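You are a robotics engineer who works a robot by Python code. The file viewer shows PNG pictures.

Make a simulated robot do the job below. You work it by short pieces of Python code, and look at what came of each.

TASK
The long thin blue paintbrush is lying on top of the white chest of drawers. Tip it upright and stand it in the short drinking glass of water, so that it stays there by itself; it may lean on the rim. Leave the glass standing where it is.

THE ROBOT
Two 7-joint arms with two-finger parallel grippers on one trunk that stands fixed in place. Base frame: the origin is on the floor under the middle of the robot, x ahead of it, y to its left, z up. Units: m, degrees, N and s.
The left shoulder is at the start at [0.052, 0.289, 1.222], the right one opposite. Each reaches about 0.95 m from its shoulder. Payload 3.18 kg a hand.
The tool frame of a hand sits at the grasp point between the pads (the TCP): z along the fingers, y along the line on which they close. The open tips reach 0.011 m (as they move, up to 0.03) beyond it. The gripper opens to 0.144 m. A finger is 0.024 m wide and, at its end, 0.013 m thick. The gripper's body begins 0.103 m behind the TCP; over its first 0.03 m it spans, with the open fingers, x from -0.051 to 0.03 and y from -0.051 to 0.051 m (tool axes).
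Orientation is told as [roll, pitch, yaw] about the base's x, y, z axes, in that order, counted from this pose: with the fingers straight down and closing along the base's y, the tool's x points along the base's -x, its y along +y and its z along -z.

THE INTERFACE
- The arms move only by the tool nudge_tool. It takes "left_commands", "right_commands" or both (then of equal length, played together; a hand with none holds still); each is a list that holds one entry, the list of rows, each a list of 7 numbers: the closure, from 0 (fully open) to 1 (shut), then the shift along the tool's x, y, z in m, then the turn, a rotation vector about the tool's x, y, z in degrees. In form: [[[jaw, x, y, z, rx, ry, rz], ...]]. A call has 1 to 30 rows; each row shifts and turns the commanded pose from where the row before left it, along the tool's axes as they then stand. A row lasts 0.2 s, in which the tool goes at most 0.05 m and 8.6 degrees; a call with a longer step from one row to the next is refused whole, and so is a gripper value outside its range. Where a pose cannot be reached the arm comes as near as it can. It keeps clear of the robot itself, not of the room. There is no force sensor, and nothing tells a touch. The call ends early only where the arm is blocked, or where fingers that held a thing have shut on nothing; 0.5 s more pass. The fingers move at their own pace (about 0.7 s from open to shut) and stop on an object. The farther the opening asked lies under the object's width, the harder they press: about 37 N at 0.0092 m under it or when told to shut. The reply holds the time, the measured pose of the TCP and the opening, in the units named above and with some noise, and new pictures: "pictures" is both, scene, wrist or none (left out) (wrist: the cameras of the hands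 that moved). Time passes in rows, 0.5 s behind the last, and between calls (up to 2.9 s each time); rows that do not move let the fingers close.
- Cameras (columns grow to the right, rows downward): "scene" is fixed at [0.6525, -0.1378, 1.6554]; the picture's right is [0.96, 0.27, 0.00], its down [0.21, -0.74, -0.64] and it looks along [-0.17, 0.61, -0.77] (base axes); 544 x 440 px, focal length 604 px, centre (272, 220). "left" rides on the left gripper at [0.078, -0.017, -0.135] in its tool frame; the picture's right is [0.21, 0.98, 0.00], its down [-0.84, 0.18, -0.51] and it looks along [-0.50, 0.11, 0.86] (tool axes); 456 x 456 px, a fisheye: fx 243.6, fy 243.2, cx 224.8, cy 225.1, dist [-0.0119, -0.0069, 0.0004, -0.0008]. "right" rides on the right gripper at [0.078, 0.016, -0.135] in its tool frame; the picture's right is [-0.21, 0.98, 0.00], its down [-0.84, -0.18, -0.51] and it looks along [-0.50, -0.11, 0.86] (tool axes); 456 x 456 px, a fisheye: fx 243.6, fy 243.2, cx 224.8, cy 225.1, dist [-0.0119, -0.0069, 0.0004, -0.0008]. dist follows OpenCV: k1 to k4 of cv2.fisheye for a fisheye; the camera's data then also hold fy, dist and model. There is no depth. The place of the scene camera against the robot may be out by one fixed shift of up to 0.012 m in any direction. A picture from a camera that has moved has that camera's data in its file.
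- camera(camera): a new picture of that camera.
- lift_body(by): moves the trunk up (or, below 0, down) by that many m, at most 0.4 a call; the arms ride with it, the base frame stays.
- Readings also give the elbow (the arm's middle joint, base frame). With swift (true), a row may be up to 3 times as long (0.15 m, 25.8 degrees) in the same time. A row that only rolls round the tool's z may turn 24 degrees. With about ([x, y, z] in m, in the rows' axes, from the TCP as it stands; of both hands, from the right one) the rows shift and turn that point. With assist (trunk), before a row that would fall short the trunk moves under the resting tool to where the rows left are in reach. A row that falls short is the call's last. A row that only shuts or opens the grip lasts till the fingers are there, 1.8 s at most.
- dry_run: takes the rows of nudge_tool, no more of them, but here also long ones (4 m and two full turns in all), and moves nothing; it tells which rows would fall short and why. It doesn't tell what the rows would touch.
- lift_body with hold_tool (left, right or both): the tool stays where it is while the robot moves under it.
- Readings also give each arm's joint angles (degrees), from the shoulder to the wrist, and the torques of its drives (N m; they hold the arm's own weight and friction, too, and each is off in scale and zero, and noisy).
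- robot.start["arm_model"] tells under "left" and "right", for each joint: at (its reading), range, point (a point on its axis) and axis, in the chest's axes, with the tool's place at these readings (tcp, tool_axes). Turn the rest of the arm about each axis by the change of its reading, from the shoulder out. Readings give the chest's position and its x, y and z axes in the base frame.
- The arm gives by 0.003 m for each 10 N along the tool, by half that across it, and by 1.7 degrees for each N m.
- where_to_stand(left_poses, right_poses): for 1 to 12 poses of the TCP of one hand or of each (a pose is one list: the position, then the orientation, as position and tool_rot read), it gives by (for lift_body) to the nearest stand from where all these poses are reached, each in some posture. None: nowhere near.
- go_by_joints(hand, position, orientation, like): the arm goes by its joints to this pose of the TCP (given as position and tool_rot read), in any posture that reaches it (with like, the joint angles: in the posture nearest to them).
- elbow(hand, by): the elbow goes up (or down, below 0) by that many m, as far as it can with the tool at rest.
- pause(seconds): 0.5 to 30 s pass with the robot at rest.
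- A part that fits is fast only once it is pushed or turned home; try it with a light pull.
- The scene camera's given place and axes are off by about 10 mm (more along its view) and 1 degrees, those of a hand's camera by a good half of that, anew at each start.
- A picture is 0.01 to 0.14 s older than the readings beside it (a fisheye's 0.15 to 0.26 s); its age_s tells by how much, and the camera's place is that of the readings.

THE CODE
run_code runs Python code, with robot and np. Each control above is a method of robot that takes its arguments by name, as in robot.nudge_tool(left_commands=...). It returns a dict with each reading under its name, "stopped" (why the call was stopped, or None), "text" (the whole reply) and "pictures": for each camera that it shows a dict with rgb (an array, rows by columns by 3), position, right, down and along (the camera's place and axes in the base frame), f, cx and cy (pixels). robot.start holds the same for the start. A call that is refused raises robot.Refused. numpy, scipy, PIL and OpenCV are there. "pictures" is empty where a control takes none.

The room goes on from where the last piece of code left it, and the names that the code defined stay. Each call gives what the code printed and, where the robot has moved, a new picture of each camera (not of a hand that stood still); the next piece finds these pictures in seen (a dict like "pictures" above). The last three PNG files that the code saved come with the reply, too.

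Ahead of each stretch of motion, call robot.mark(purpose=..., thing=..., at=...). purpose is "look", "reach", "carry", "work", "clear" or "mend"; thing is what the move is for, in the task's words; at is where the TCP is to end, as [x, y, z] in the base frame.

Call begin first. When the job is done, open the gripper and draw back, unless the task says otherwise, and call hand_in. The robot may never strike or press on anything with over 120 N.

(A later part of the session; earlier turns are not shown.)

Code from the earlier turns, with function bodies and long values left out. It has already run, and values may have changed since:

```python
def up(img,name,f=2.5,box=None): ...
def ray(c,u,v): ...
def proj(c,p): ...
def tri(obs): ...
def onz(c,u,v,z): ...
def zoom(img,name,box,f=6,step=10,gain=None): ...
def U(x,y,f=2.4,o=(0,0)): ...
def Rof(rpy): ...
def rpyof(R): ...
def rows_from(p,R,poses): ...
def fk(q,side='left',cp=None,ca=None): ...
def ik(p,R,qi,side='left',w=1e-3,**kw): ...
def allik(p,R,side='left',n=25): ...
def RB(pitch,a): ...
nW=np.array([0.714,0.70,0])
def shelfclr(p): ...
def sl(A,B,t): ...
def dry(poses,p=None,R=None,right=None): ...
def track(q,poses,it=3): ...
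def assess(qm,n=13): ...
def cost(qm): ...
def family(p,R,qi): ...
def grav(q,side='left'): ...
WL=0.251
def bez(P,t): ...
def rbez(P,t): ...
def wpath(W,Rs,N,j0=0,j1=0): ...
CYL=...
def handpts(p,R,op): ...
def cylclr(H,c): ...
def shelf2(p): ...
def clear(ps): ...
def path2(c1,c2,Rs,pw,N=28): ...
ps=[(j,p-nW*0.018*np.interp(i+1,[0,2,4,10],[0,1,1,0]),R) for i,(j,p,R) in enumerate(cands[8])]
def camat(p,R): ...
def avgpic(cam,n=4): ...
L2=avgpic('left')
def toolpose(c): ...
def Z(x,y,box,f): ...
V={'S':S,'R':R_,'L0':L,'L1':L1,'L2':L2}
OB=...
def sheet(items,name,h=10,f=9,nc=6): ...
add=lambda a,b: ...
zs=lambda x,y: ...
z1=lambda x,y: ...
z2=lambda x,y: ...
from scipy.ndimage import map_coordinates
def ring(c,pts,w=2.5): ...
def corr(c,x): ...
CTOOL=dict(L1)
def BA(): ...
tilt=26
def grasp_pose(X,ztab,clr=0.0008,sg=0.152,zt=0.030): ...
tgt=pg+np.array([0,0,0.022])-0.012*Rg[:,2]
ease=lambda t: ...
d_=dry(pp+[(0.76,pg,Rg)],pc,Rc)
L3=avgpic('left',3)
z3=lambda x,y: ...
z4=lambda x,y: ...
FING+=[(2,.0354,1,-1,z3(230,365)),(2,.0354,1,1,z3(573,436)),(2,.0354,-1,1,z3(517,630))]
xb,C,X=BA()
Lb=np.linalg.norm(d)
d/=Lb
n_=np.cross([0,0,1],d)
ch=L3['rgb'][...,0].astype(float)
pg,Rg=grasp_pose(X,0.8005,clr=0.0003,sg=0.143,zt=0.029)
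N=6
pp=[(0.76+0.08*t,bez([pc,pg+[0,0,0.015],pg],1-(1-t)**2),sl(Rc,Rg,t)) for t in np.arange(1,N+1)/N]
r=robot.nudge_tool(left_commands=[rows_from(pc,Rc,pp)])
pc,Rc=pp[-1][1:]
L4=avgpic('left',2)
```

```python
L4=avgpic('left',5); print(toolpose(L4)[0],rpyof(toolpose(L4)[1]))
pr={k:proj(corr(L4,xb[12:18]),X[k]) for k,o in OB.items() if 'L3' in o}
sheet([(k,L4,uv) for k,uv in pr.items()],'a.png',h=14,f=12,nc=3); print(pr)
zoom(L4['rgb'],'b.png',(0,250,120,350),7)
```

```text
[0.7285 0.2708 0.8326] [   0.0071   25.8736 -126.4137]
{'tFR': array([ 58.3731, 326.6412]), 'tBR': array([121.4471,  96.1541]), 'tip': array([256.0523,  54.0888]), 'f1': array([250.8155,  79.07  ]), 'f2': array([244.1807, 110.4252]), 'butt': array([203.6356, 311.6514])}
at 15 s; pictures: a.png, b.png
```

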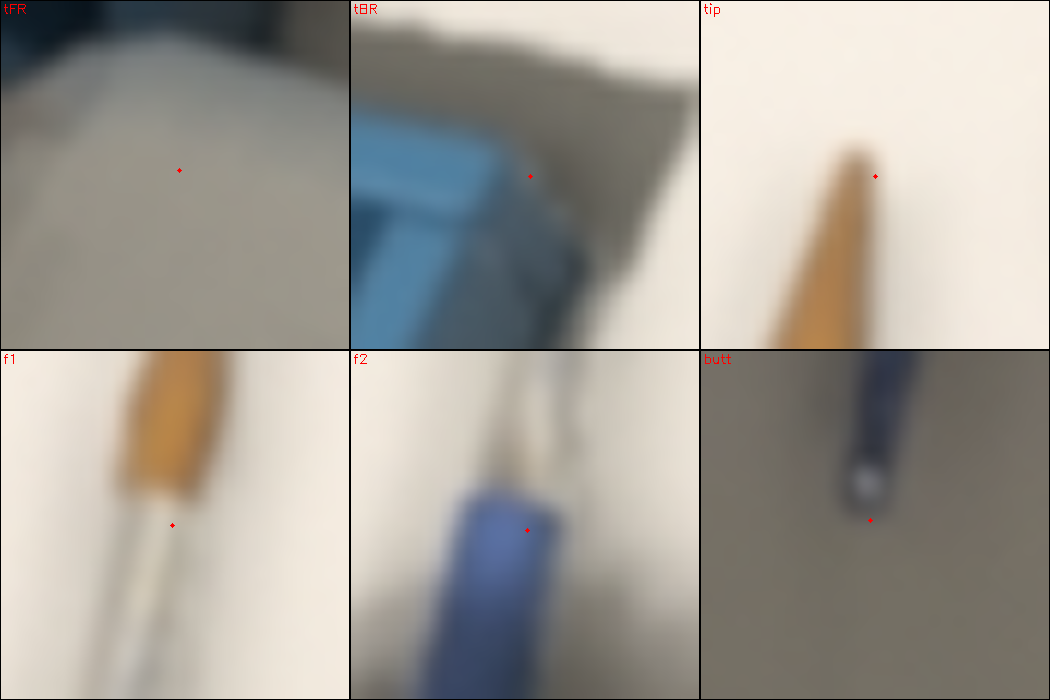

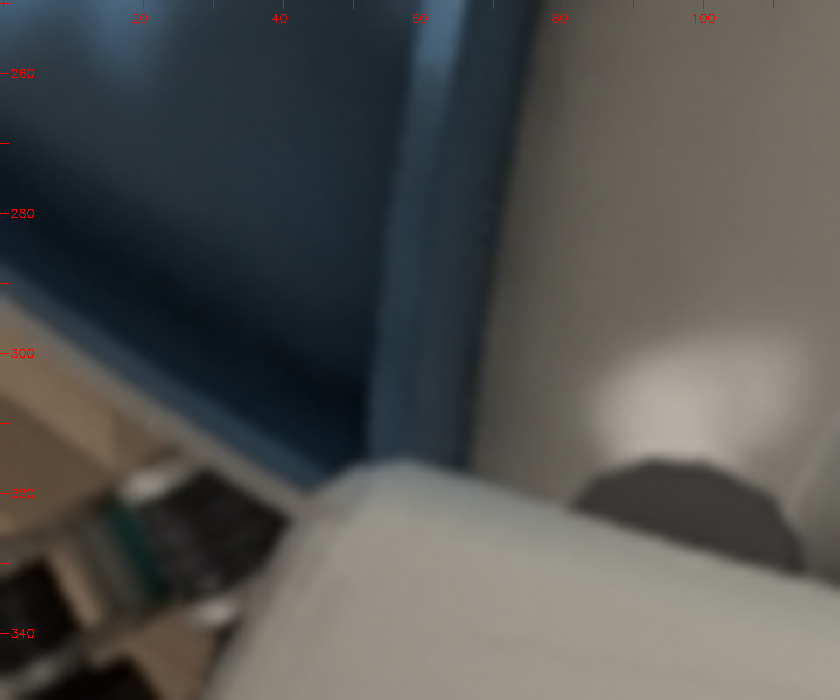

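```python
V['L4']=L4
def tile(k,x,y,i,j): return tuple(np.round(pr[k])+(np.array([x-1-350*i,y-1-350*j])+.5)/12-14.5)
OB['tBR']['L4']=tile('tBR',510,148,1,0); OB['tip']['L4']=tile('tip',858,144,2,0); OB['f1']['L4']=tile('f1',160,496,0,1); OB['f2']['L4']=tile('f2',513,499,1,1); OB['butt']['L4']=tile('butt',863,515,2,1)
OB['tBR']['L3']=add(U(331,235),(-.3,-.7)); OB['tFR']['L3']=add(U(179,714),(-.8,.2)); OB['tip']['L3']=add(z4(354,438),(0,.4))
OB['tBR']['R']=add(Z(588,220,(300,190),7),(0,.3))
FING+=[(3,.0221,1,-1,z3(299,381)),(3,.0221,1,1,z3(507,427)),(3,.0221,-1,1,z3(456,617))]
xb,C,X=BA()
ct=corr(CTOOL,xb[12:18]); c=C['L4']
Rt=np.array([c['right'],c['down'],c['along']]).T@np.array([ct['right'],ct['down'],ct['along']]); pt=c['position']-Rt@ct['position']
print('tcp',pt,'corner',pt+Rt@[-xb[22],0,xb[27]],'axis z',X['tip'][2]+(X['butt'][2]-X['tip'][2])*0.143/0.226)
for k,o in OB.items(): print(k,{v:(proj(C[v],X[k])-uv).round(1).tolist() for v,uv in o.items()})
```

```text
rms 0.7466830802972078 max 4.0599251023986085 29
[[ 0.0116  0.0008  0.0205  0.0084 -0.0174 -0.0088]
 [ 0.0006  0.0005  0.0018 -0.0017 -0.0043  0.0012]
 [ 0.0003  0.0042  0.0012  0.      0.0032 -0.0089]]
glass [0.7278 0.4877 0.8918 0.0389] [0.0008 0.0011 0.0021 0.0002] fing [0.0116 0.0003 0.009  0.0284 0.0281 0.0277] [0.0002 0.0003 0.0018 0.0021 0.0021 0.002 ]
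tFL [0.3333 0.4747 0.8222] [0.0011 0.0013 0.0023]
tBL [0.4733 0.6133 0.8223] [0.0012 0.0015 0.0023]
tFR [0.5589 0.2485 0.8226] [0.0009 0.0009 0.0022]
tBR [0.6988 0.3886 0.8218] [0.0007 0.001  0.0023]
tip [0.8161 0.3886 0.8073] [0.0012 0.0012 0.0025]
f1 [0.7997 0.3659 0.8064] [0.0011 0.0011 0.0024]
f2 [0.7811 0.3409 0.8067] [0.0009 0.001  0.0024]
butt [0.6832 0.2067 0.8039] [0.0008 0.001  0.0023]
cFL [0.2874 0.484  0.8019] [0.0011 0.0014 0.0023]
box1 [0.0438 0.7825 0.7768] [0.0035 0.0033 0.0059]
box2 [0.163  0.8917 0.7899] [0.0076 0.0171 0.0274]
box3 [-0.1201  0.9422  0.7832] [0.0076 0.0081 0.0096]
box4 [-0.0066  1.063   0.7788] [0.0086 0.0132 0.0131]
spot [-0.0604  0.9413  0.79  ] [0.0068 0.008  0.0095]
speck [0.0481 0.9013 0.765 ] [0.0048 0.0062 0.0082]
tcp [0.7287 0.27   0.8322] corner [0.7297 0.2713 0.8022] axis z 0.8051388756113264
tFL {'S': [0.4, -0.0], 'R': [0.0, -0.3], 'L0': [-0.2, -0.2], 'L2': [0.0, -0.1]}
tBL {'S': [0.2, 0.3], 'R': [-0.2, -0.3], 'L0': [0.4, 1.8], 'L2': [-0.4, 0.2]}
tFR {'S': [-0.6, 0.4], 'R': [-0.1, 0.1], 'L0': [-0.8, -0.3], 'L2': [0.5, -0.6], 'L3': [-0.3, -0.2]}
tBR {'S': [0.5, -0.5], 'R': [-1.1, 2.0], 'L0': [-0.1, -0.0], 'L2': [0.1, -0.1], 'L3': [-0.3, 0.3], 'L4': [-0.0, -0.0]}
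tip {'S': [-0.2, -0.0], 'L0': [0.6, 0.2], 'L2': [-0.2, -0.1], 'L3': [0.0, -0.2], 'L4': [0.3, 0.4]}
f1 {'S': [-0.2, 0.4], 'L2': [-0.2, -0.0], 'L3': [0.1, -0.5], 'L4': [0.0, 0.1]}
f2 {'S': [-0.3, 0.0], 'L0': [0.3, -0.3], 'L2': [0.1, -0.2], 'L3': [0.1, -0.1], 'L4': [0.1, 0.2]}
butt {'S': [0.3, -0.1], 'R': [1.5, -0.4], 'L3': [0.2, 0.6], 'L4': [-0.1, -0.1]}
cFL {'S': [0.0, -0.2], 'R': [0.2, 0.2], 'L0': [-0.2, -0.2]}
box1 {'S': [0.7, 0.0], 'L0': [-0.1, -0.3], 'L1': [0.1, -0.3]}
box2 {'L0': [0.0, -0.1], 'L1': [0.1, 0.1]}
box3 {'S': [-0.1, -0.0], 'L1': [0.0, 0.1]}
box4 {'S': [-0.3, 0.0], 'L1': [0.2, 0.4]}
spot {'S': [-0.0, -0.0], 'L1': [0.0, 0.1]}
speck {'S': [-0.2, 0.0], 'L1': [0.1, 0.2]}
at 15 s; pictures: none, as the robot has not moved
```

```python
r=robot.nudge_tool(left_commands=[[[1,0,0,0,0,0,0]]]); print(r['text'])
L5=avgpic('left',2); print(toolpose(L5)[0],rpyof(toolpose(L5)[1]))
zoom(L5['rgb'],'b.png',(140,30,320,330),3.6)
```

```text
time_s: 15.7
left_position: [0.7294, 0.2689, 0.8307]
left_tool_rot: [-0.1, 26.0, -126.2]
left_opening: 0.0067
left_joint angles: [47.4, -10.4, -0.8, 57.7, 114.7, 111.4, 20.7]
left_joint torques: [24.85, -3.25, -2.02, 10.69, -0.46, -0.6, 0.13]
left_elbow: [0.3382, 0.2231, 0.9993]
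right_position: [0.4189, 0.0233, 1.1657]
right_tool_rot: [-0.1, 0.1, 0.0]
right_opening: 0.1435
right_joint angles: [114.7, 8.3, -85.8, 95.3, -104.5, 116.8, -130.1]
right_joint torques: [13.42, 2.87, 6.66, -5.52, 0.03, -0.03, -0.03]
right_elbow: [0.385, -0.3135, 1.3729]
left joints allow a turn about the tool's z of: [220.0, -50.0]
trunk travel left (down, up): [-0.302, 0.067]
chest position: [0.0326, 0.0002, 1.2219]
chest axes: [[0.9999, 0.0, -0.0108], [0.0, 1.0, 0.0], [0.0108, 0.0, 0.9999]]
[0.7291 0.2699 0.8297] [  -0.0204   25.8326 -126.2681]
at 16 s; pictures: scene, left, b.png
```

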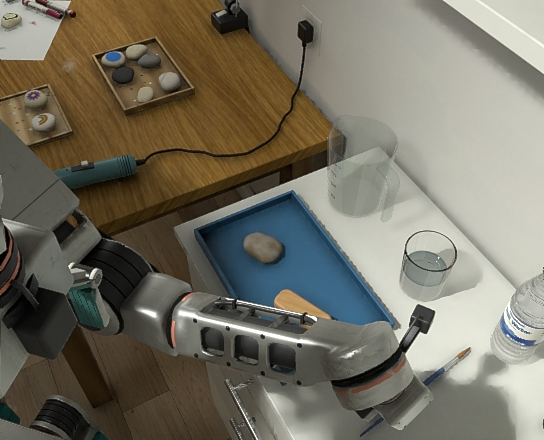

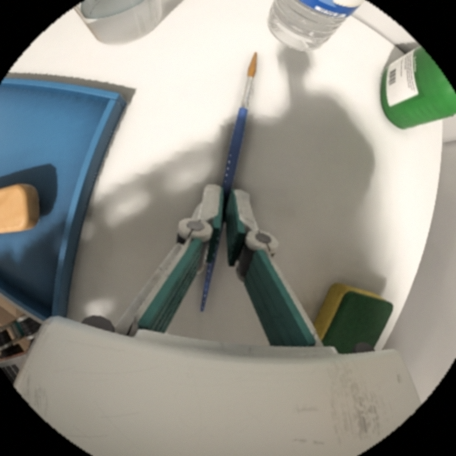

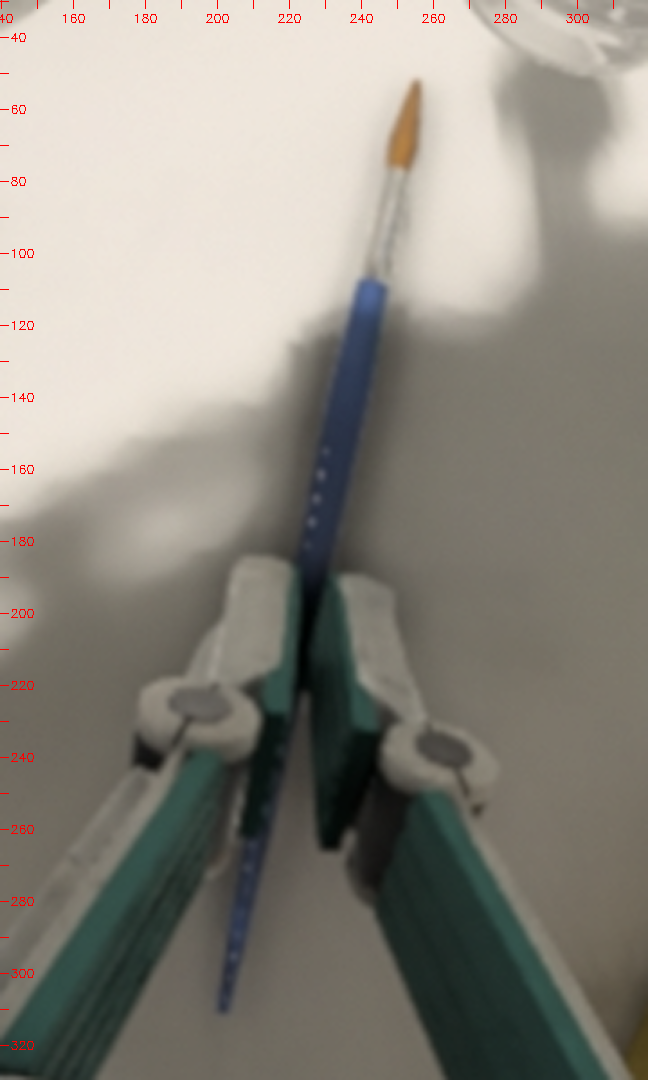

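```python
tipT=Rt.T@(X['tip']-pt); buttT=Rt.T@(X['butt']-pt); tipT[1]=0; buttT[1]=0; dT=(tipT-buttT)/np.linalg.norm(tipT-buttT); print(tipT,buttT,dT)
al=np.degrees(np.arccos(dT[2])); print(al)
GC=xb[18:20].copy(); ZR=0.891; CYL['glass']=(GC,0.041,ZR); CYL['jug']=([0.587,0.648],0.065,0.95)
def Rlean(lean,a): return RB(al-lean,a)
def carry(a,lean1=4,N=30):
    R1=Rlean(lean1,a); tip1=np.r_[GC,ZR+0.022]; p1=tip1-R1@tipT
    out=[]
    for t in np.arange(1,N+1)/N:
        u=0.5*ease(t)+0.5*t; w=np.clip((t-0.08)/0.92,0,1); w=0.6*ease(w)+0.4*w
        out.append((1,bez([pc,pc+[0,0,0.16],p1+[0,-0.08,0.03],p1],u),sl(Rc,R1,w)))
    return out
for a in (175,185,195):
    pp=carry(a); rows=np.array(rows_from(pc,Rc,pp))
    B=np.vstack([p+np.linspace(tipT,buttT,12)@R.T for j,p,R in pp[:-4]])
    print(a,clear(pp),{k:round(cylclr(B,c),3) for k,c in CYL.items()},np.linalg.norm(rows[:,1:4],axis=1).max(),np.linalg.norm(rows[:,4:],axis=1).max(),dry(pp,pc,Rc))
pp=carry(185)
for j,p,R in pp[1::2]: print(p,'tip',p+R@tipT,'wrist',p-WL*R[:,2],round(shelf2(p-WL*R[:,2]),3),round(shelf2(p+R@buttT),3))
```

```text
[0.1218 0.     0.0866] [-0.0826  0.     -0.0084] [0.9068 0.     0.4216]
65.06251269670489
175 {'jug': 0.104, 'jugh': 0.155, 'glass': 0.129, 'bottle': 0.111, 'green': 0.153, 'shelf': [0.258, 0.25, 0.24, 0.228, 0.062], 'zmin': 0.809} {'jug': np.float64(0.144), 'jugh': np.float64(0.122), 'glass': np.float64(0.023), 'bottle': np.float64(0.042), 'green': np.float64(0.132)} 0.015873891055349462 6.514769027966521 every row is in reach
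185 {'jug': 0.126, 'jugh': 0.155, 'glass': 0.13, 'bottle': 0.11, 'green': 0.153, 'shelf': [0.258, 0.25, 0.24, 0.228, 0.081], 'zmin': 0.809} {'jug': np.float64(0.142), 'jugh': np.float64(0.122), 'glass': np.float64(0.024), 'bottle': np.float64(0.042), 'green': np.float64(0.132)} 0.015782822501072442 6.836973712839036 every row is in reach
195 {'jug': 0.15, 'jugh': 0.154, 'glass': 0.13, 'bottle': 0.11, 'green': 0.153, 'shelf': [0.258, 0.25, 0.24, 0.229, 0.097], 'zmin': 0.809} {'jug': np.float64(0.14), 'jugh': np.float64(0.121), 'glass': np.float64(0.025), 'bottle': np.float64(0.042), 'green': np.float64(0.132)} 0.01569241116984786 7.16588955595765 every row is in reach
[0.7298 0.2703 0.8509] tip [0.8171 0.389  0.8265] wrist [0.6646 0.1817 1.0765] 0.314 0.494
[0.7294 0.273  0.8742] tip [0.8113 0.3948 0.8464] wrist [0.6627 0.1915 1.102 ] 0.29 0.473
[0.7287 0.2785 0.9006] tip [0.8009 0.4047 0.8663] wrist [0.6582 0.2096 1.1314] 0.261 0.447
[0.7275 0.2876 0.9286] tip [0.7873 0.4173 0.8848] wrist [0.6504 0.2344 1.1614] 0.23 0.414
[0.7259 0.3006 0.9566] tip [0.7716 0.4313 0.9005] wrist [0.6388 0.2648 1.1892] 0.2 0.378
[0.7239 0.3174 0.9832] tip [0.7552 0.4452 0.9125] wrist [0.6232 0.2988 1.2124] 0.174 0.337
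[0.7216 0.3372 1.0073] tip [0.7395 0.4575 0.9206] wrist [0.6043 0.334  1.2292] 0.154 0.295
[0.7193 0.3592 1.0278] tip [0.7263 0.4673 0.925 ] wrist [0.5833 0.3676 1.2386] 0.141 0.252
[0.717  0.3823 1.0441] tip [0.7168 0.4744 0.9265] wrist [0.5619 0.3972 1.2408] 0.136 0.212
[0.715  0.4053 1.0558] tip [0.7116 0.479  0.9259] wrist [0.5418 0.4214 1.2368] 0.138 0.177
[0.7133 0.427  1.0631] tip [0.7106 0.4817 0.9241] wrist [0.5246 0.4395 1.2281] 0.144 0.148
[0.7122 0.4465 1.0664] tip [0.7131 0.4833 0.9216] wrist [0.5111 0.4519 1.2165] 0.154 0.127
[0.7114 0.4631 1.0665] tip [0.7178 0.4846 0.9188] wrist [0.5015 0.4597 1.204 ] 0.165 0.112
[0.7111 0.4764 1.0644] tip [0.7232 0.486  0.9158] wrist [0.4955 0.4642 1.1923] 0.175 0.103
[0.711  0.4862 1.0614] tip [0.7278 0.4877 0.913 ] wrist [0.4922 0.4671 1.1829] 0.182 0.098
at 16 s; pictures: scene
```

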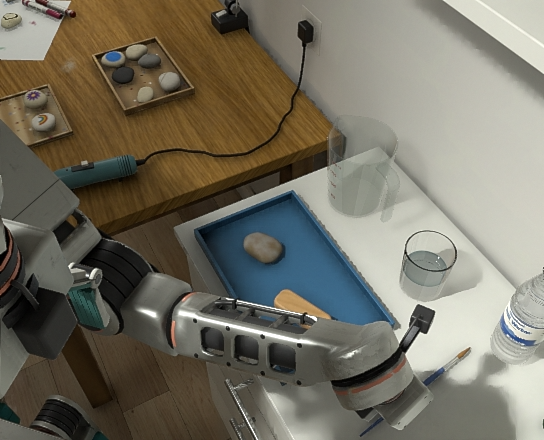

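```python
A_=190
pp=carry(A_); pp=[(j,p+[0,0,0.007*np.sin(np.pi*(i+1)/30)**2],R) for i,(j,p,R) in enumerate(pp)]
print(clear(pp)); d_=dry(pp,pc,Rc); assert d_.startswith('every'),d_
Rf=Rlean(30,A_); pf=np.r_[GC,0.812]-Rf@tipT
robot.mark(purpose='carry',thing='blue paintbrush',at=[float(x) for x in pf])
r=robot.nudge_tool(left_commands=[rows_from(pc,Rc,pp)]); print(r['text']); pc,Rc=pp[-1][1:]; print(pc,rpyof(Rc))
S6=avgpic('scene',2); L6=avgpic('left',2); R6=avgpic('right',2)
up(L6['rgb'],'a.png',2.2); zoom(S6['rgb'],'b.png',(320,60,520,320),4); zoom(R6['rgb'],'c.png',(340,180,456,320),6)
```

```text
{'jug': 0.137, 'jugh': 0.155, 'glass': 0.133, 'bottle': 0.111, 'green': 0.153, 'shelf': [0.258, 0.25, 0.239, 0.228, 0.085], 'zmin': 0.809}
time_s: 22.7
left_position: [0.7102, 0.4846, 1.0599]
left_tool_rot: [0.5, -61.2, 9.4]
left_opening: 0.0067
left_joint angles: [38.6, -1.6, 27.4, 106.1, 151.4, 97.5, 129.0]
left_joint torques: [19.94, 3.32, -4.2, 9.03, 0.46, -0.9, 0.14]
left_elbow: [0.3014, 0.2934, 0.9532]
right_position: [0.4189, 0.0232, 1.1657]
right_tool_rot: [-0.1, 0.1, 0.0]
right_opening: 0.1435
right_joint angles: [114.6, 8.3, -85.8, 95.4, -104.5, 116.7, -130.1]
right_joint torques: [13.76, 2.39, 6.19, -5.81, 0.03, -0.04, 0.0]
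right_elbow: [0.385, -0.3135, 1.3729]
left joints allow a turn about the tool's z of: [320.0, 0.0]
trunk travel left (down, up): [-0.302, 0.067]
chest position: [0.0325, 0.0001, 1.2224]
chest axes: [[0.9999, 0.0, -0.0105], [0.0, 1.0, 0.0001], [0.0105, -0.0001, 0.9999]]
[0.7112 0.4848 1.0614] [ -0.     -61.0625  10.    ]
at 23 s; pictures: scene, left, a.png, b.png, c.png
```

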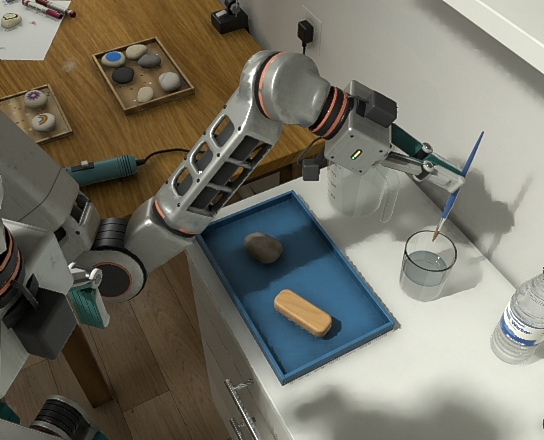

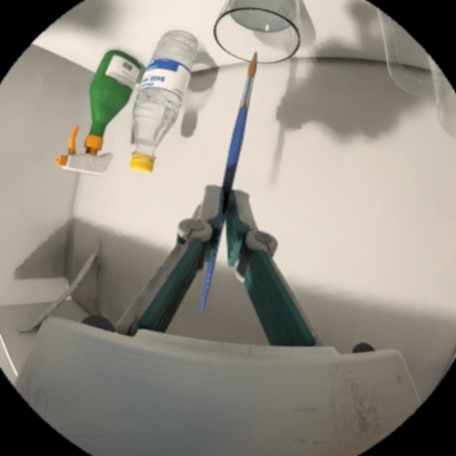

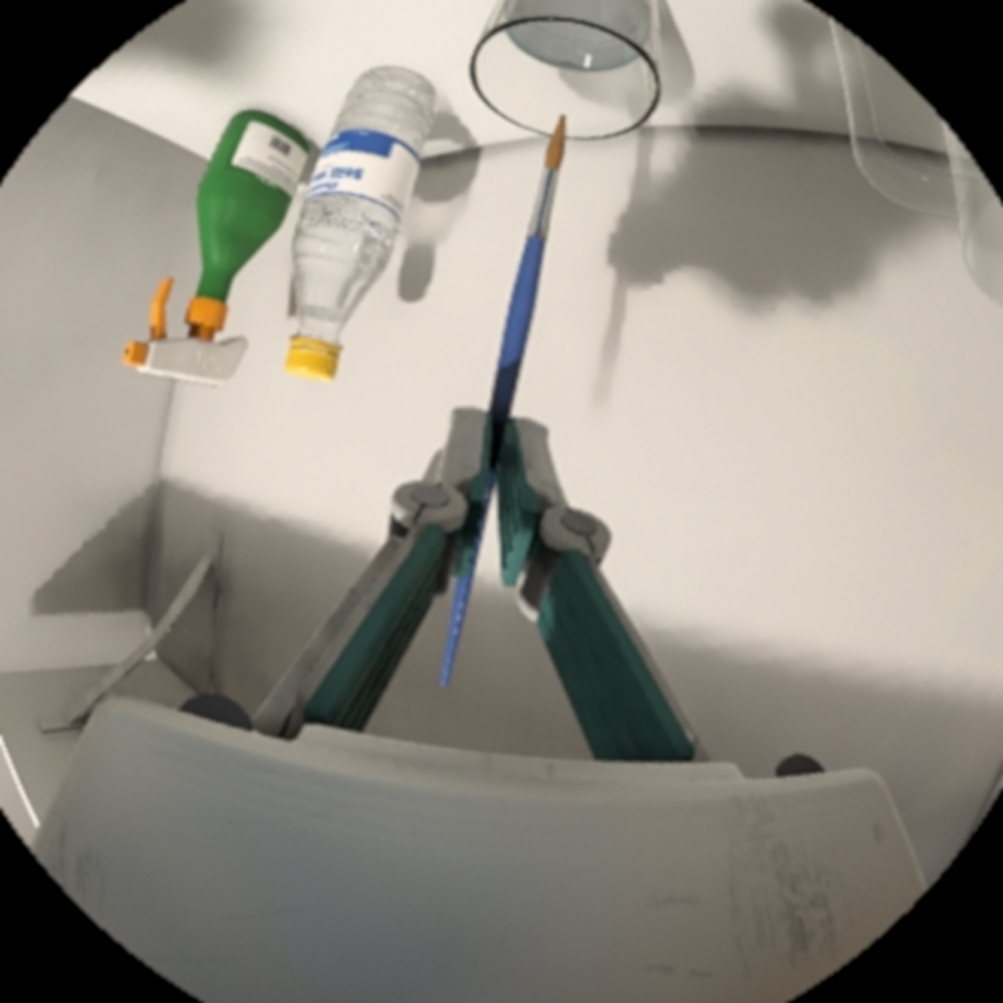

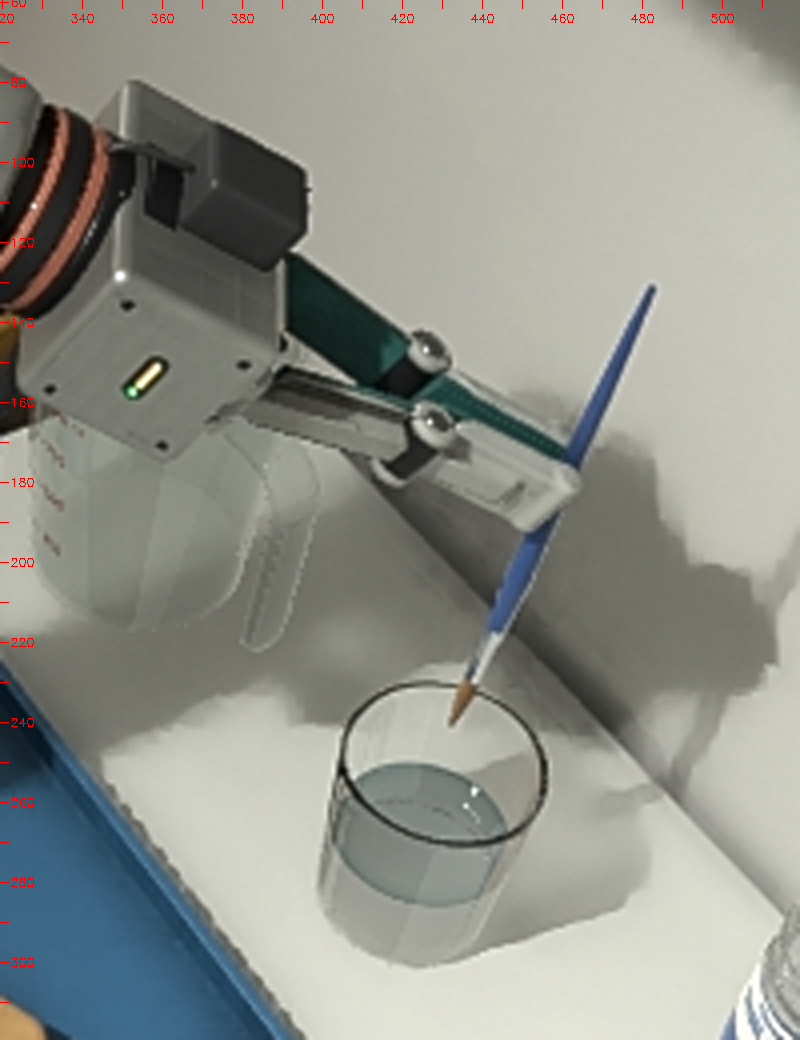

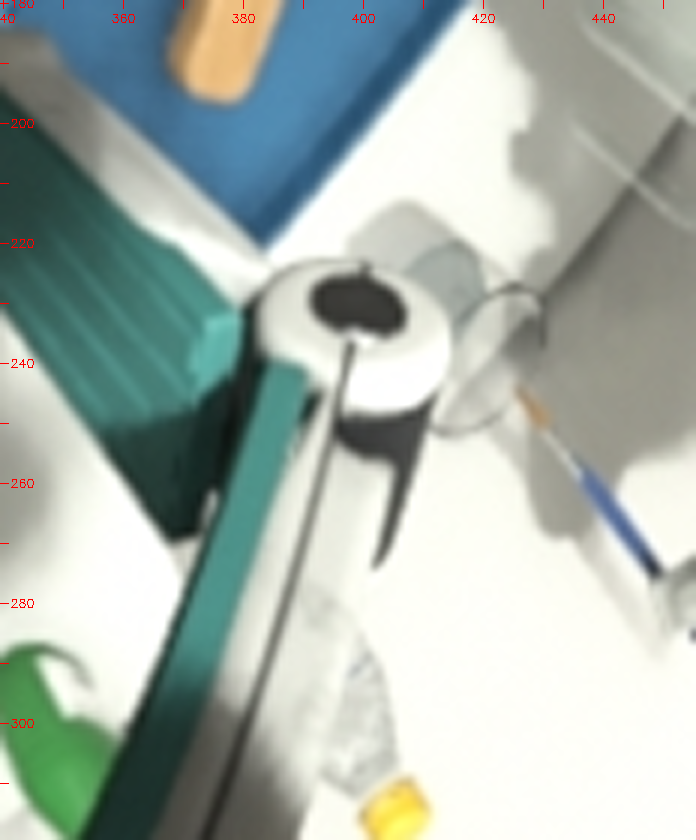

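```python
cS=corr(S6,xb[:6]); cL=corr(L6,xb[12:18])
tp=tri([(cS,*Z(451,728,(320,60),4)),(cL,*U(563,114,2.2))]); bt=tri([(cS,*Z(653,286,(320,60),4)),(cL,*U(443,686,2.2))]); print(tp,bt,pc+Rc@tipT,pc+Rc@buttT)
def circfit(P):
    A=np.c_[2*P[:,:2],np.ones(len(P))]; w=np.linalg.lstsq(A,(P[:,:2]**2).sum(1),rcond=None)[0]; return w[:2],np.sqrt(w[2]+w[:2]@w[:2])
rp=ring(L6,[U(x,y,2.2) for x,y in [(472,68),(490,35),(545,17),(610,32),(650,62),(658,90),(640,122),(590,137),(520,125),(485,100)]])
print('rim L6',circfit(np.array([onz(cL,*p,xb[20]) for p in rp])),xb[18:22])
wp=[Z(x,y,(215,15),6) for x,y in [(125,375),(160,280),(265,245),(370,275),(445,340),(465,420),(420,500),(340,524),(240,505),(160,450)]]
for z in (.84,.845,.85): print('water',z,circfit(np.array([onz(C['L2'],*p,z) for p in wp])))
print('base r',[np.linalg.norm(onz(C['L2'],*Z(x,y,(215,15),6),0.802)[:2]-GC).round(4) for x,y in [(150,570),(210,607),(270,618),(350,600)]])
S8=avgpic('scene',10); zoom(S8['rgb'],'a.png',(390,222,466,310),12,gain=(70,2.6))
zoom(L2['rgb'],'b.png',(225,40,305,125),11,gain=(110,2.2))
```

```text
(array([0.7267, 0.4884, 0.9122]), [0.0003, 0.0003]) (array([0.744 , 0.4892, 1.1387]), [0.0006, 0.0006]) [0.7278 0.4877 0.913 ] [0.7432 0.4904 1.1378]
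rim L6 (array([0.7297, 0.4873]), np.float64(0.03941834617283756)) [0.7278 0.4877 0.8918 0.0389]
water 0.84 (array([0.7303, 0.4908]), np.float64(0.03603755530039505))
water 0.845 (array([0.728 , 0.4876]), np.float64(0.03530056993751393))
water 0.85 (array([0.7257, 0.4845]), np.float64(0.03456358457464378))
base r [np.float64(0.0353), np.float64(0.036), np.float64(0.0359), np.float64(0.0356)]
at 23 s; pictures: a.png, b.png
```

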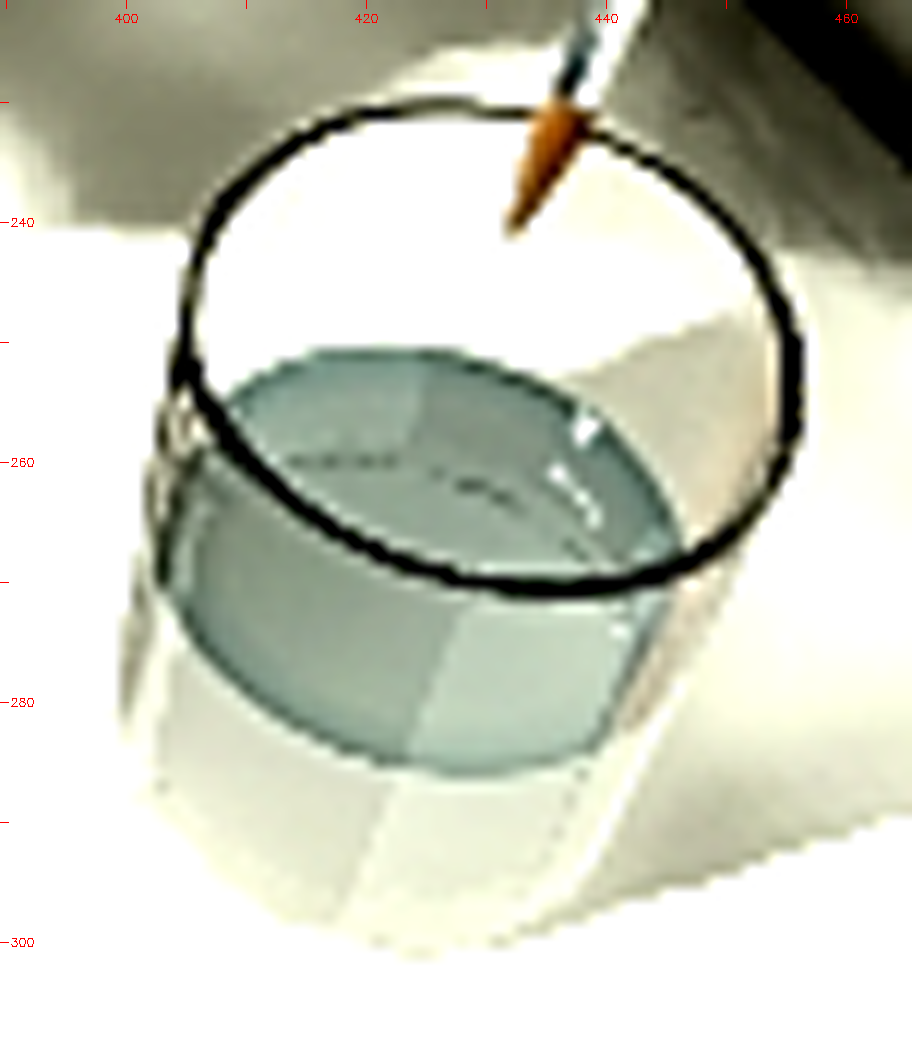

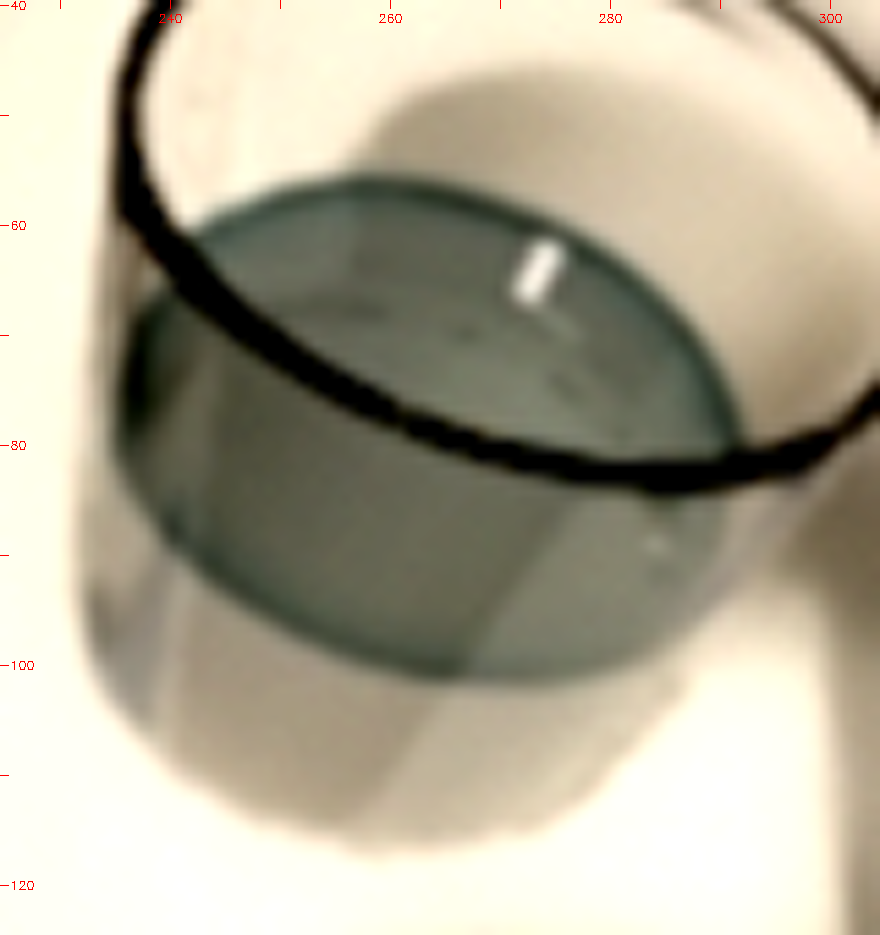

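```python
arcS=[Z(x,y,(390,222),12) for x,y in [(320,461),(385,462),(470,484),(512,500),(578,548)]]
arcL=[Z(x,y,(225,40),11) for x,y in [(310,305),(360,308),(465,332),(567,380)]]
for z in (.81,.815,.82,.825,.83):
    print(z,np.array([np.linalg.norm(onz(cS,*p,z)[:2]-GC) for p in arcS]),np.array([np.linalg.norm(onz(C['L2'],*p,z)[:2]-GC) for p in arcL]))
zoom(L3['rgb'],'a.png',(75,0,185,62),9,gain=(130,2.4)); zoom(L4['rgb'],'b.png',(70,0,180,55),9,gain=(130,2.4))
```

```text
0.81 [0.0411 0.0416 0.0415 0.0419 0.0412] [0.0422 0.0422 0.0425 0.0434]
0.815 [0.0376 0.0377 0.0376 0.0381 0.0378] [0.0385 0.0382 0.0383 0.0393]
0.82 [0.0341 0.0339 0.0337 0.0342 0.0344] [0.0348 0.0343 0.0341 0.0353]
0.825 [0.0307 0.0301 0.0297 0.0304 0.0311] [0.0312 0.0304 0.0299 0.0314]
0.83 [0.0275 0.0263 0.0258 0.0267 0.0281] [0.0278 0.0266 0.0257 0.0275]
at 23 s; pictures: a.png, b.png
```

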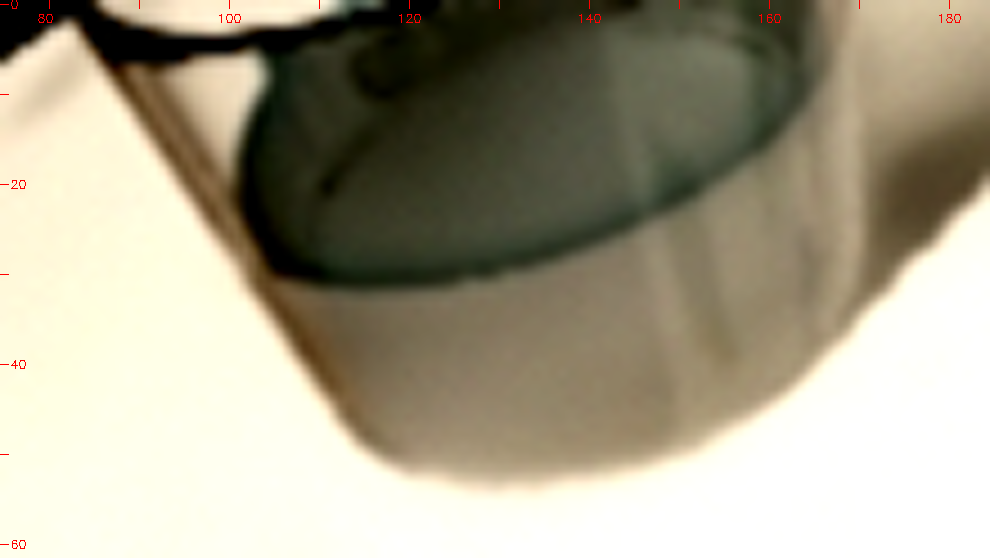

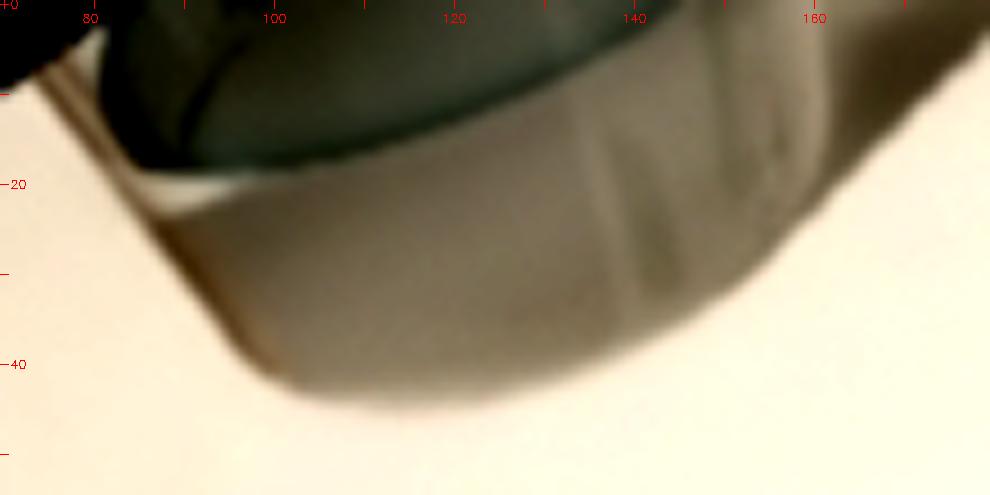

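```python
for uv in (U(3,740,2.2),U(36,822,2.2)):
    o,d=ray(cL,*uv); t=(1.14+0.78*(1.03-o@nW)+0.01-o[2])/(d[2]+0.78*d@nW); q=o+t*d; print('shelf edge',q,1.03-q@nW)
GC2=np.array([0.7293,0.4872])
u_=np.array([np.cos(np.radians(A_-180)),np.sin(np.radians(A_-180))])
tip0=pc+Rc@tipT
tipF=np.r_[GC2-0.027*u_,0.8235]; leanF=39.5
N=18; pp=[]
for t in np.arange(1,N+1)/N:
    e=ease(t); tipp=bez([tip0,np.r_[GC2-0.004*u_,0.835],tipF],e); ln=4+(leanF-4)*e**1.5; R=Rlean(ln,A_); p=tipp-R@tipT; pp.append((1,p,R))
    rim=np.r_[GC2+0.039*u_,0.8915]; w=p-WL*R[:,2]
    print(tipp,round(ln,1),'rim gap',round(np.linalg.norm(np.cross(rim-tipp,R@dT))-.0053,4),'wrist',w,round(1.03-w@nW,3),round(shelf2(w),3))
print(clear(pp),dry(pp+[(0.75,pp[-1][1]+np.r_[-0.1*u_,0.03],pp[-1][2])],pc,Rc))
```

```text
shelf edge [0.9237 0.1504 1.3568] 0.2651753518227268
shelf edge [0.8407 0.2317 1.3587] 0.2675582950030797
[0.7277 0.4877 0.9116] 4.0 rim gap 0.0365 wrist [0.495  0.4466 1.1816] 0.364 0.191
[0.7276 0.4876 0.9077] 4.2 rim gap 0.0364 wrist [0.4957 0.4467 1.1785] 0.363 0.193
[0.7273 0.4875 0.9018] 4.7 rim gap 0.0363 wrist [0.4977 0.447  1.1746] 0.362 0.195
[0.7268 0.4874 0.8944] 5.6 rim gap 0.0362 wrist [0.5014 0.4476 1.1707] 0.359 0.196
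[0.7261 0.4871 0.8859] 6.9 rim gap 0.0359 wrist [0.507  0.4485 1.1675] 0.354 0.196
[0.7252 0.4869 0.877 ] 8.7 rim gap 0.0352 wrist [0.5147 0.4498 1.1653] 0.348 0.194
[0.7239 0.4866 0.8681] 10.9 rim gap 0.0339 wrist [0.5247 0.4515 1.1645] 0.339 0.189
[0.7222 0.4862 0.8595] 13.6 rim gap 0.032 wrist [0.5367 0.4535 1.1649] 0.329 0.183
[0.7203 0.4858 0.8516] 16.6 rim gap 0.0295 wrist [0.5507 0.4559 1.1664] 0.318 0.175
[0.7181 0.4854 0.8447] 19.8 rim gap 0.0262 wrist [0.5664 0.4586 1.1687] 0.305 0.165
[0.7156 0.4849 0.8387] 23.2 rim gap 0.0225 wrist [0.5831 0.4615 1.1714] 0.291 0.154
[0.7131 0.4844 0.8339] 26.6 rim gap 0.0185 wrist [0.6004 0.4645 1.174 ] 0.276 0.143
[0.7105 0.4839 0.8302] 29.9 rim gap 0.0144 wrist [0.6174 0.4675 1.1764] 0.262 0.132
[0.7081 0.4835 0.8275] 33.0 rim gap 0.0106 wrist [0.6332 0.4703 1.1782] 0.249 0.123
[0.706  0.4831 0.8256] 35.6 rim gap 0.0073 wrist [0.647  0.4727 1.1794] 0.237 0.115
[0.7042 0.4828 0.8244] 37.7 rim gap 0.0047 wrist [0.6579 0.4746 1.1801] 0.228 0.109
[0.7031 0.4826 0.8237] 39.0 rim gap 0.003 wrist [0.6649 0.4759 1.1804] 0.222 0.105
[0.7027 0.4825 0.8235] 39.5 rim gap 0.0024 wrist [0.6674 0.4763 1.1805] 0.22 0.103
{'jug': 0.111, 'jugh': 0.114, 'glass': 0.032, 'bottle': 0.088, 'green': 0.193, 'shelf': [0.111, 0.114, 0.117, 0.12, 0.048], 'zmin': 0.922} every row is in reach
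at 23 s; pictures: scene
```

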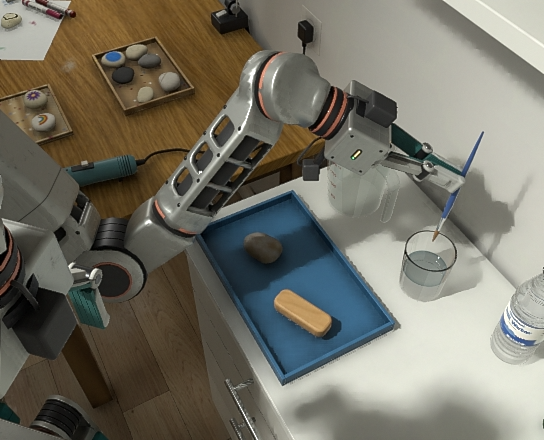

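```python
robot.mark(purpose='carry',thing='blue paintbrush',at=[float(x) for x in pp[-1][1]])
r=robot.nudge_tool(left_commands=[rows_from(pc,Rc,pp)]); print(r['text']); pc,Rc=pp[-1][1:]; print(pc,rpyof(Rc))
S7=avgpic('scene',3); L7=avgpic('left',2)
zoom(L7['rgb'],'a.png',(170,0,340,200),5); zoom(S7['rgb'],'b.png',(380,160,544,320),6)
cL=corr(L7,xb[12:18]); print(proj(cS,pc+Rc@tipT),proj(cS,pc+Rc@buttT))
```

```text
time_s: 26.6
left_position: [0.7744, 0.4954, 0.9519]
left_tool_rot: [0.0, -25.5, 10.1]
left_opening: 0.0067
left_joint angles: [59.5, 9.2, 19.3, 57.6, 136.9, 110.3, 132.1]
left_joint torques: [26.6, 4.08, -3.12, 10.3, 0.14, -0.49, 0.22]
left_elbow: [0.3752, 0.3584, 1.0647]
right_position: [0.419, 0.0232, 1.1656]
right_tool_rot: [-0.1, 0.0, 0.0]
right_opening: 0.1438
right_joint angles: [114.8, 8.3, -85.8, 95.3, -104.5, 116.8, -130.1]
right_joint torques: [13.38, 2.76, 6.51, -6.07, 0.01, 0.05, -0.05]
right_elbow: [0.385, -0.3135, 1.3729]
left joints allow a turn about the tool's z of: [320.0, -50.0]
trunk travel left (down, up): [-0.302, 0.067]
chest position: [0.0311, 0.0003, 1.221]
chest axes: [[0.9999, 0.0, -0.0112], [0.0, 1.0, 0.0], [0.0112, 0.0, 0.9999]]
[0.7741 0.4951 0.9541] [ -0.     -25.5625  10.    ]
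[406.6427 274.3501] [530.7266 212.1279]
at 27 s; pictures: scene, left, a.png, b.png
```

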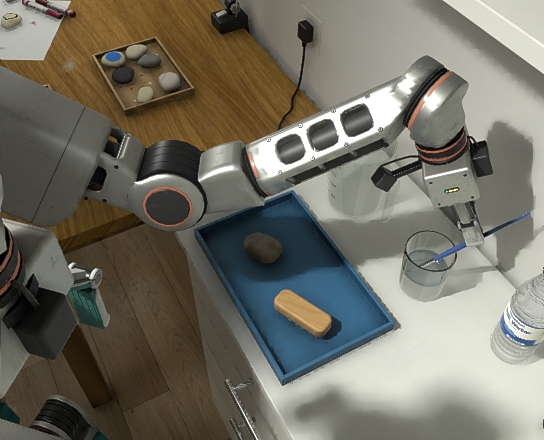

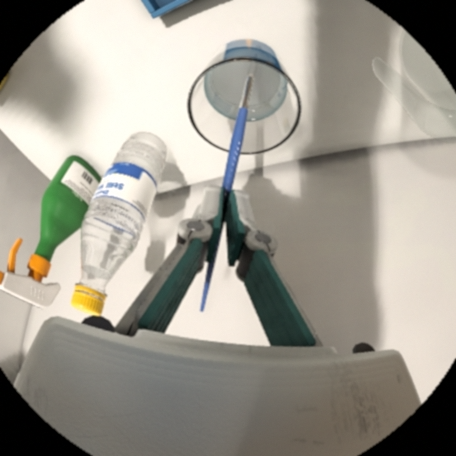

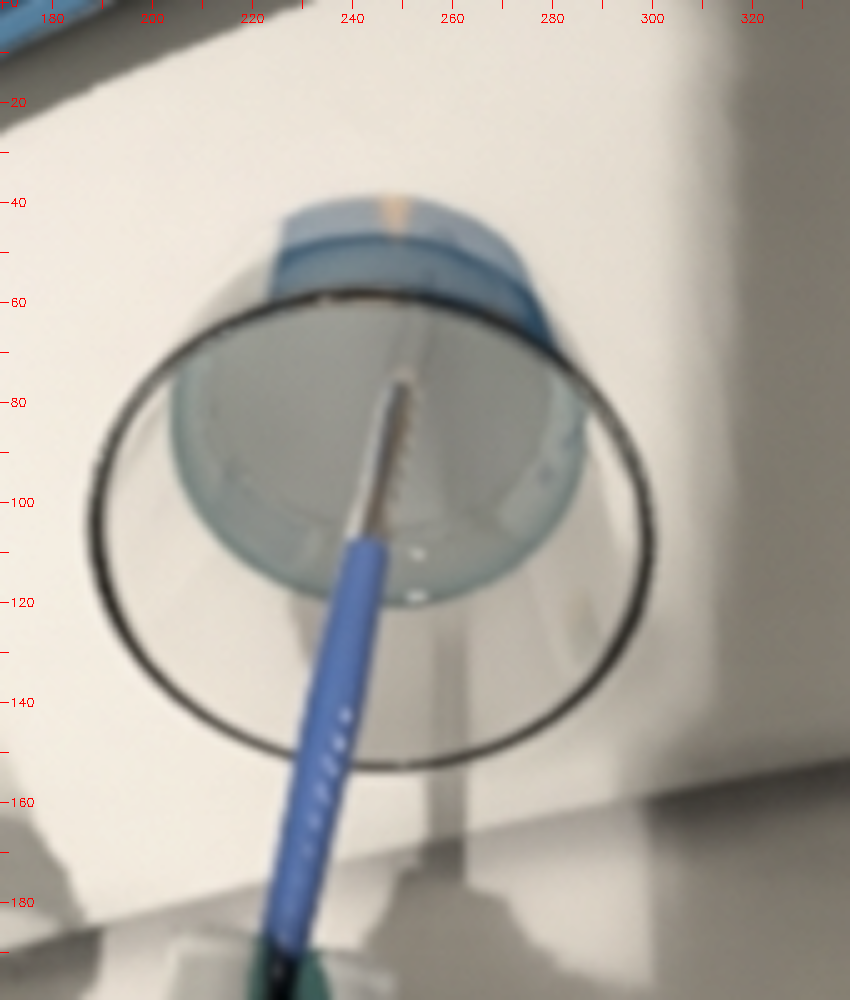

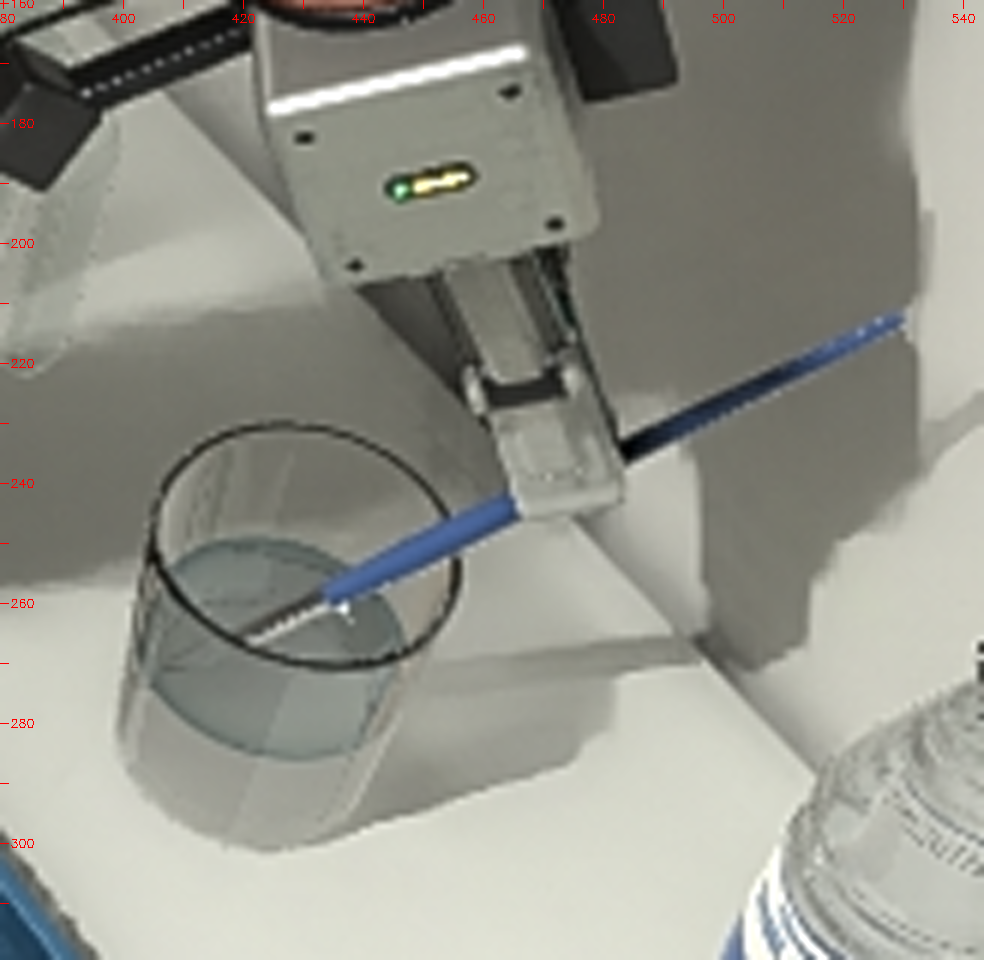

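```python
pend=pc+np.r_[-0.13*u_,0.06]
robot.mark(purpose='clear',thing='blue paintbrush',at=[float(x) for x in pend])
r=robot.nudge_tool(left_commands=[[[j,0,0,0,0,0,0] for j in (0.9,0.72)]]); print(r['left_opening'],r['stopped'],r['time_s'])
S8=avgpic('scene',2); L8=avgpic('left',1)
zoom(L8['rgb'],'a.png',(150,20,340,330),3.2); zoom(S8['rgb'],'b.png',(380,160,544,320),6)
```

```text
0.04 None 27.5
at 28 s; pictures: scene, left, a.png, b.png
```

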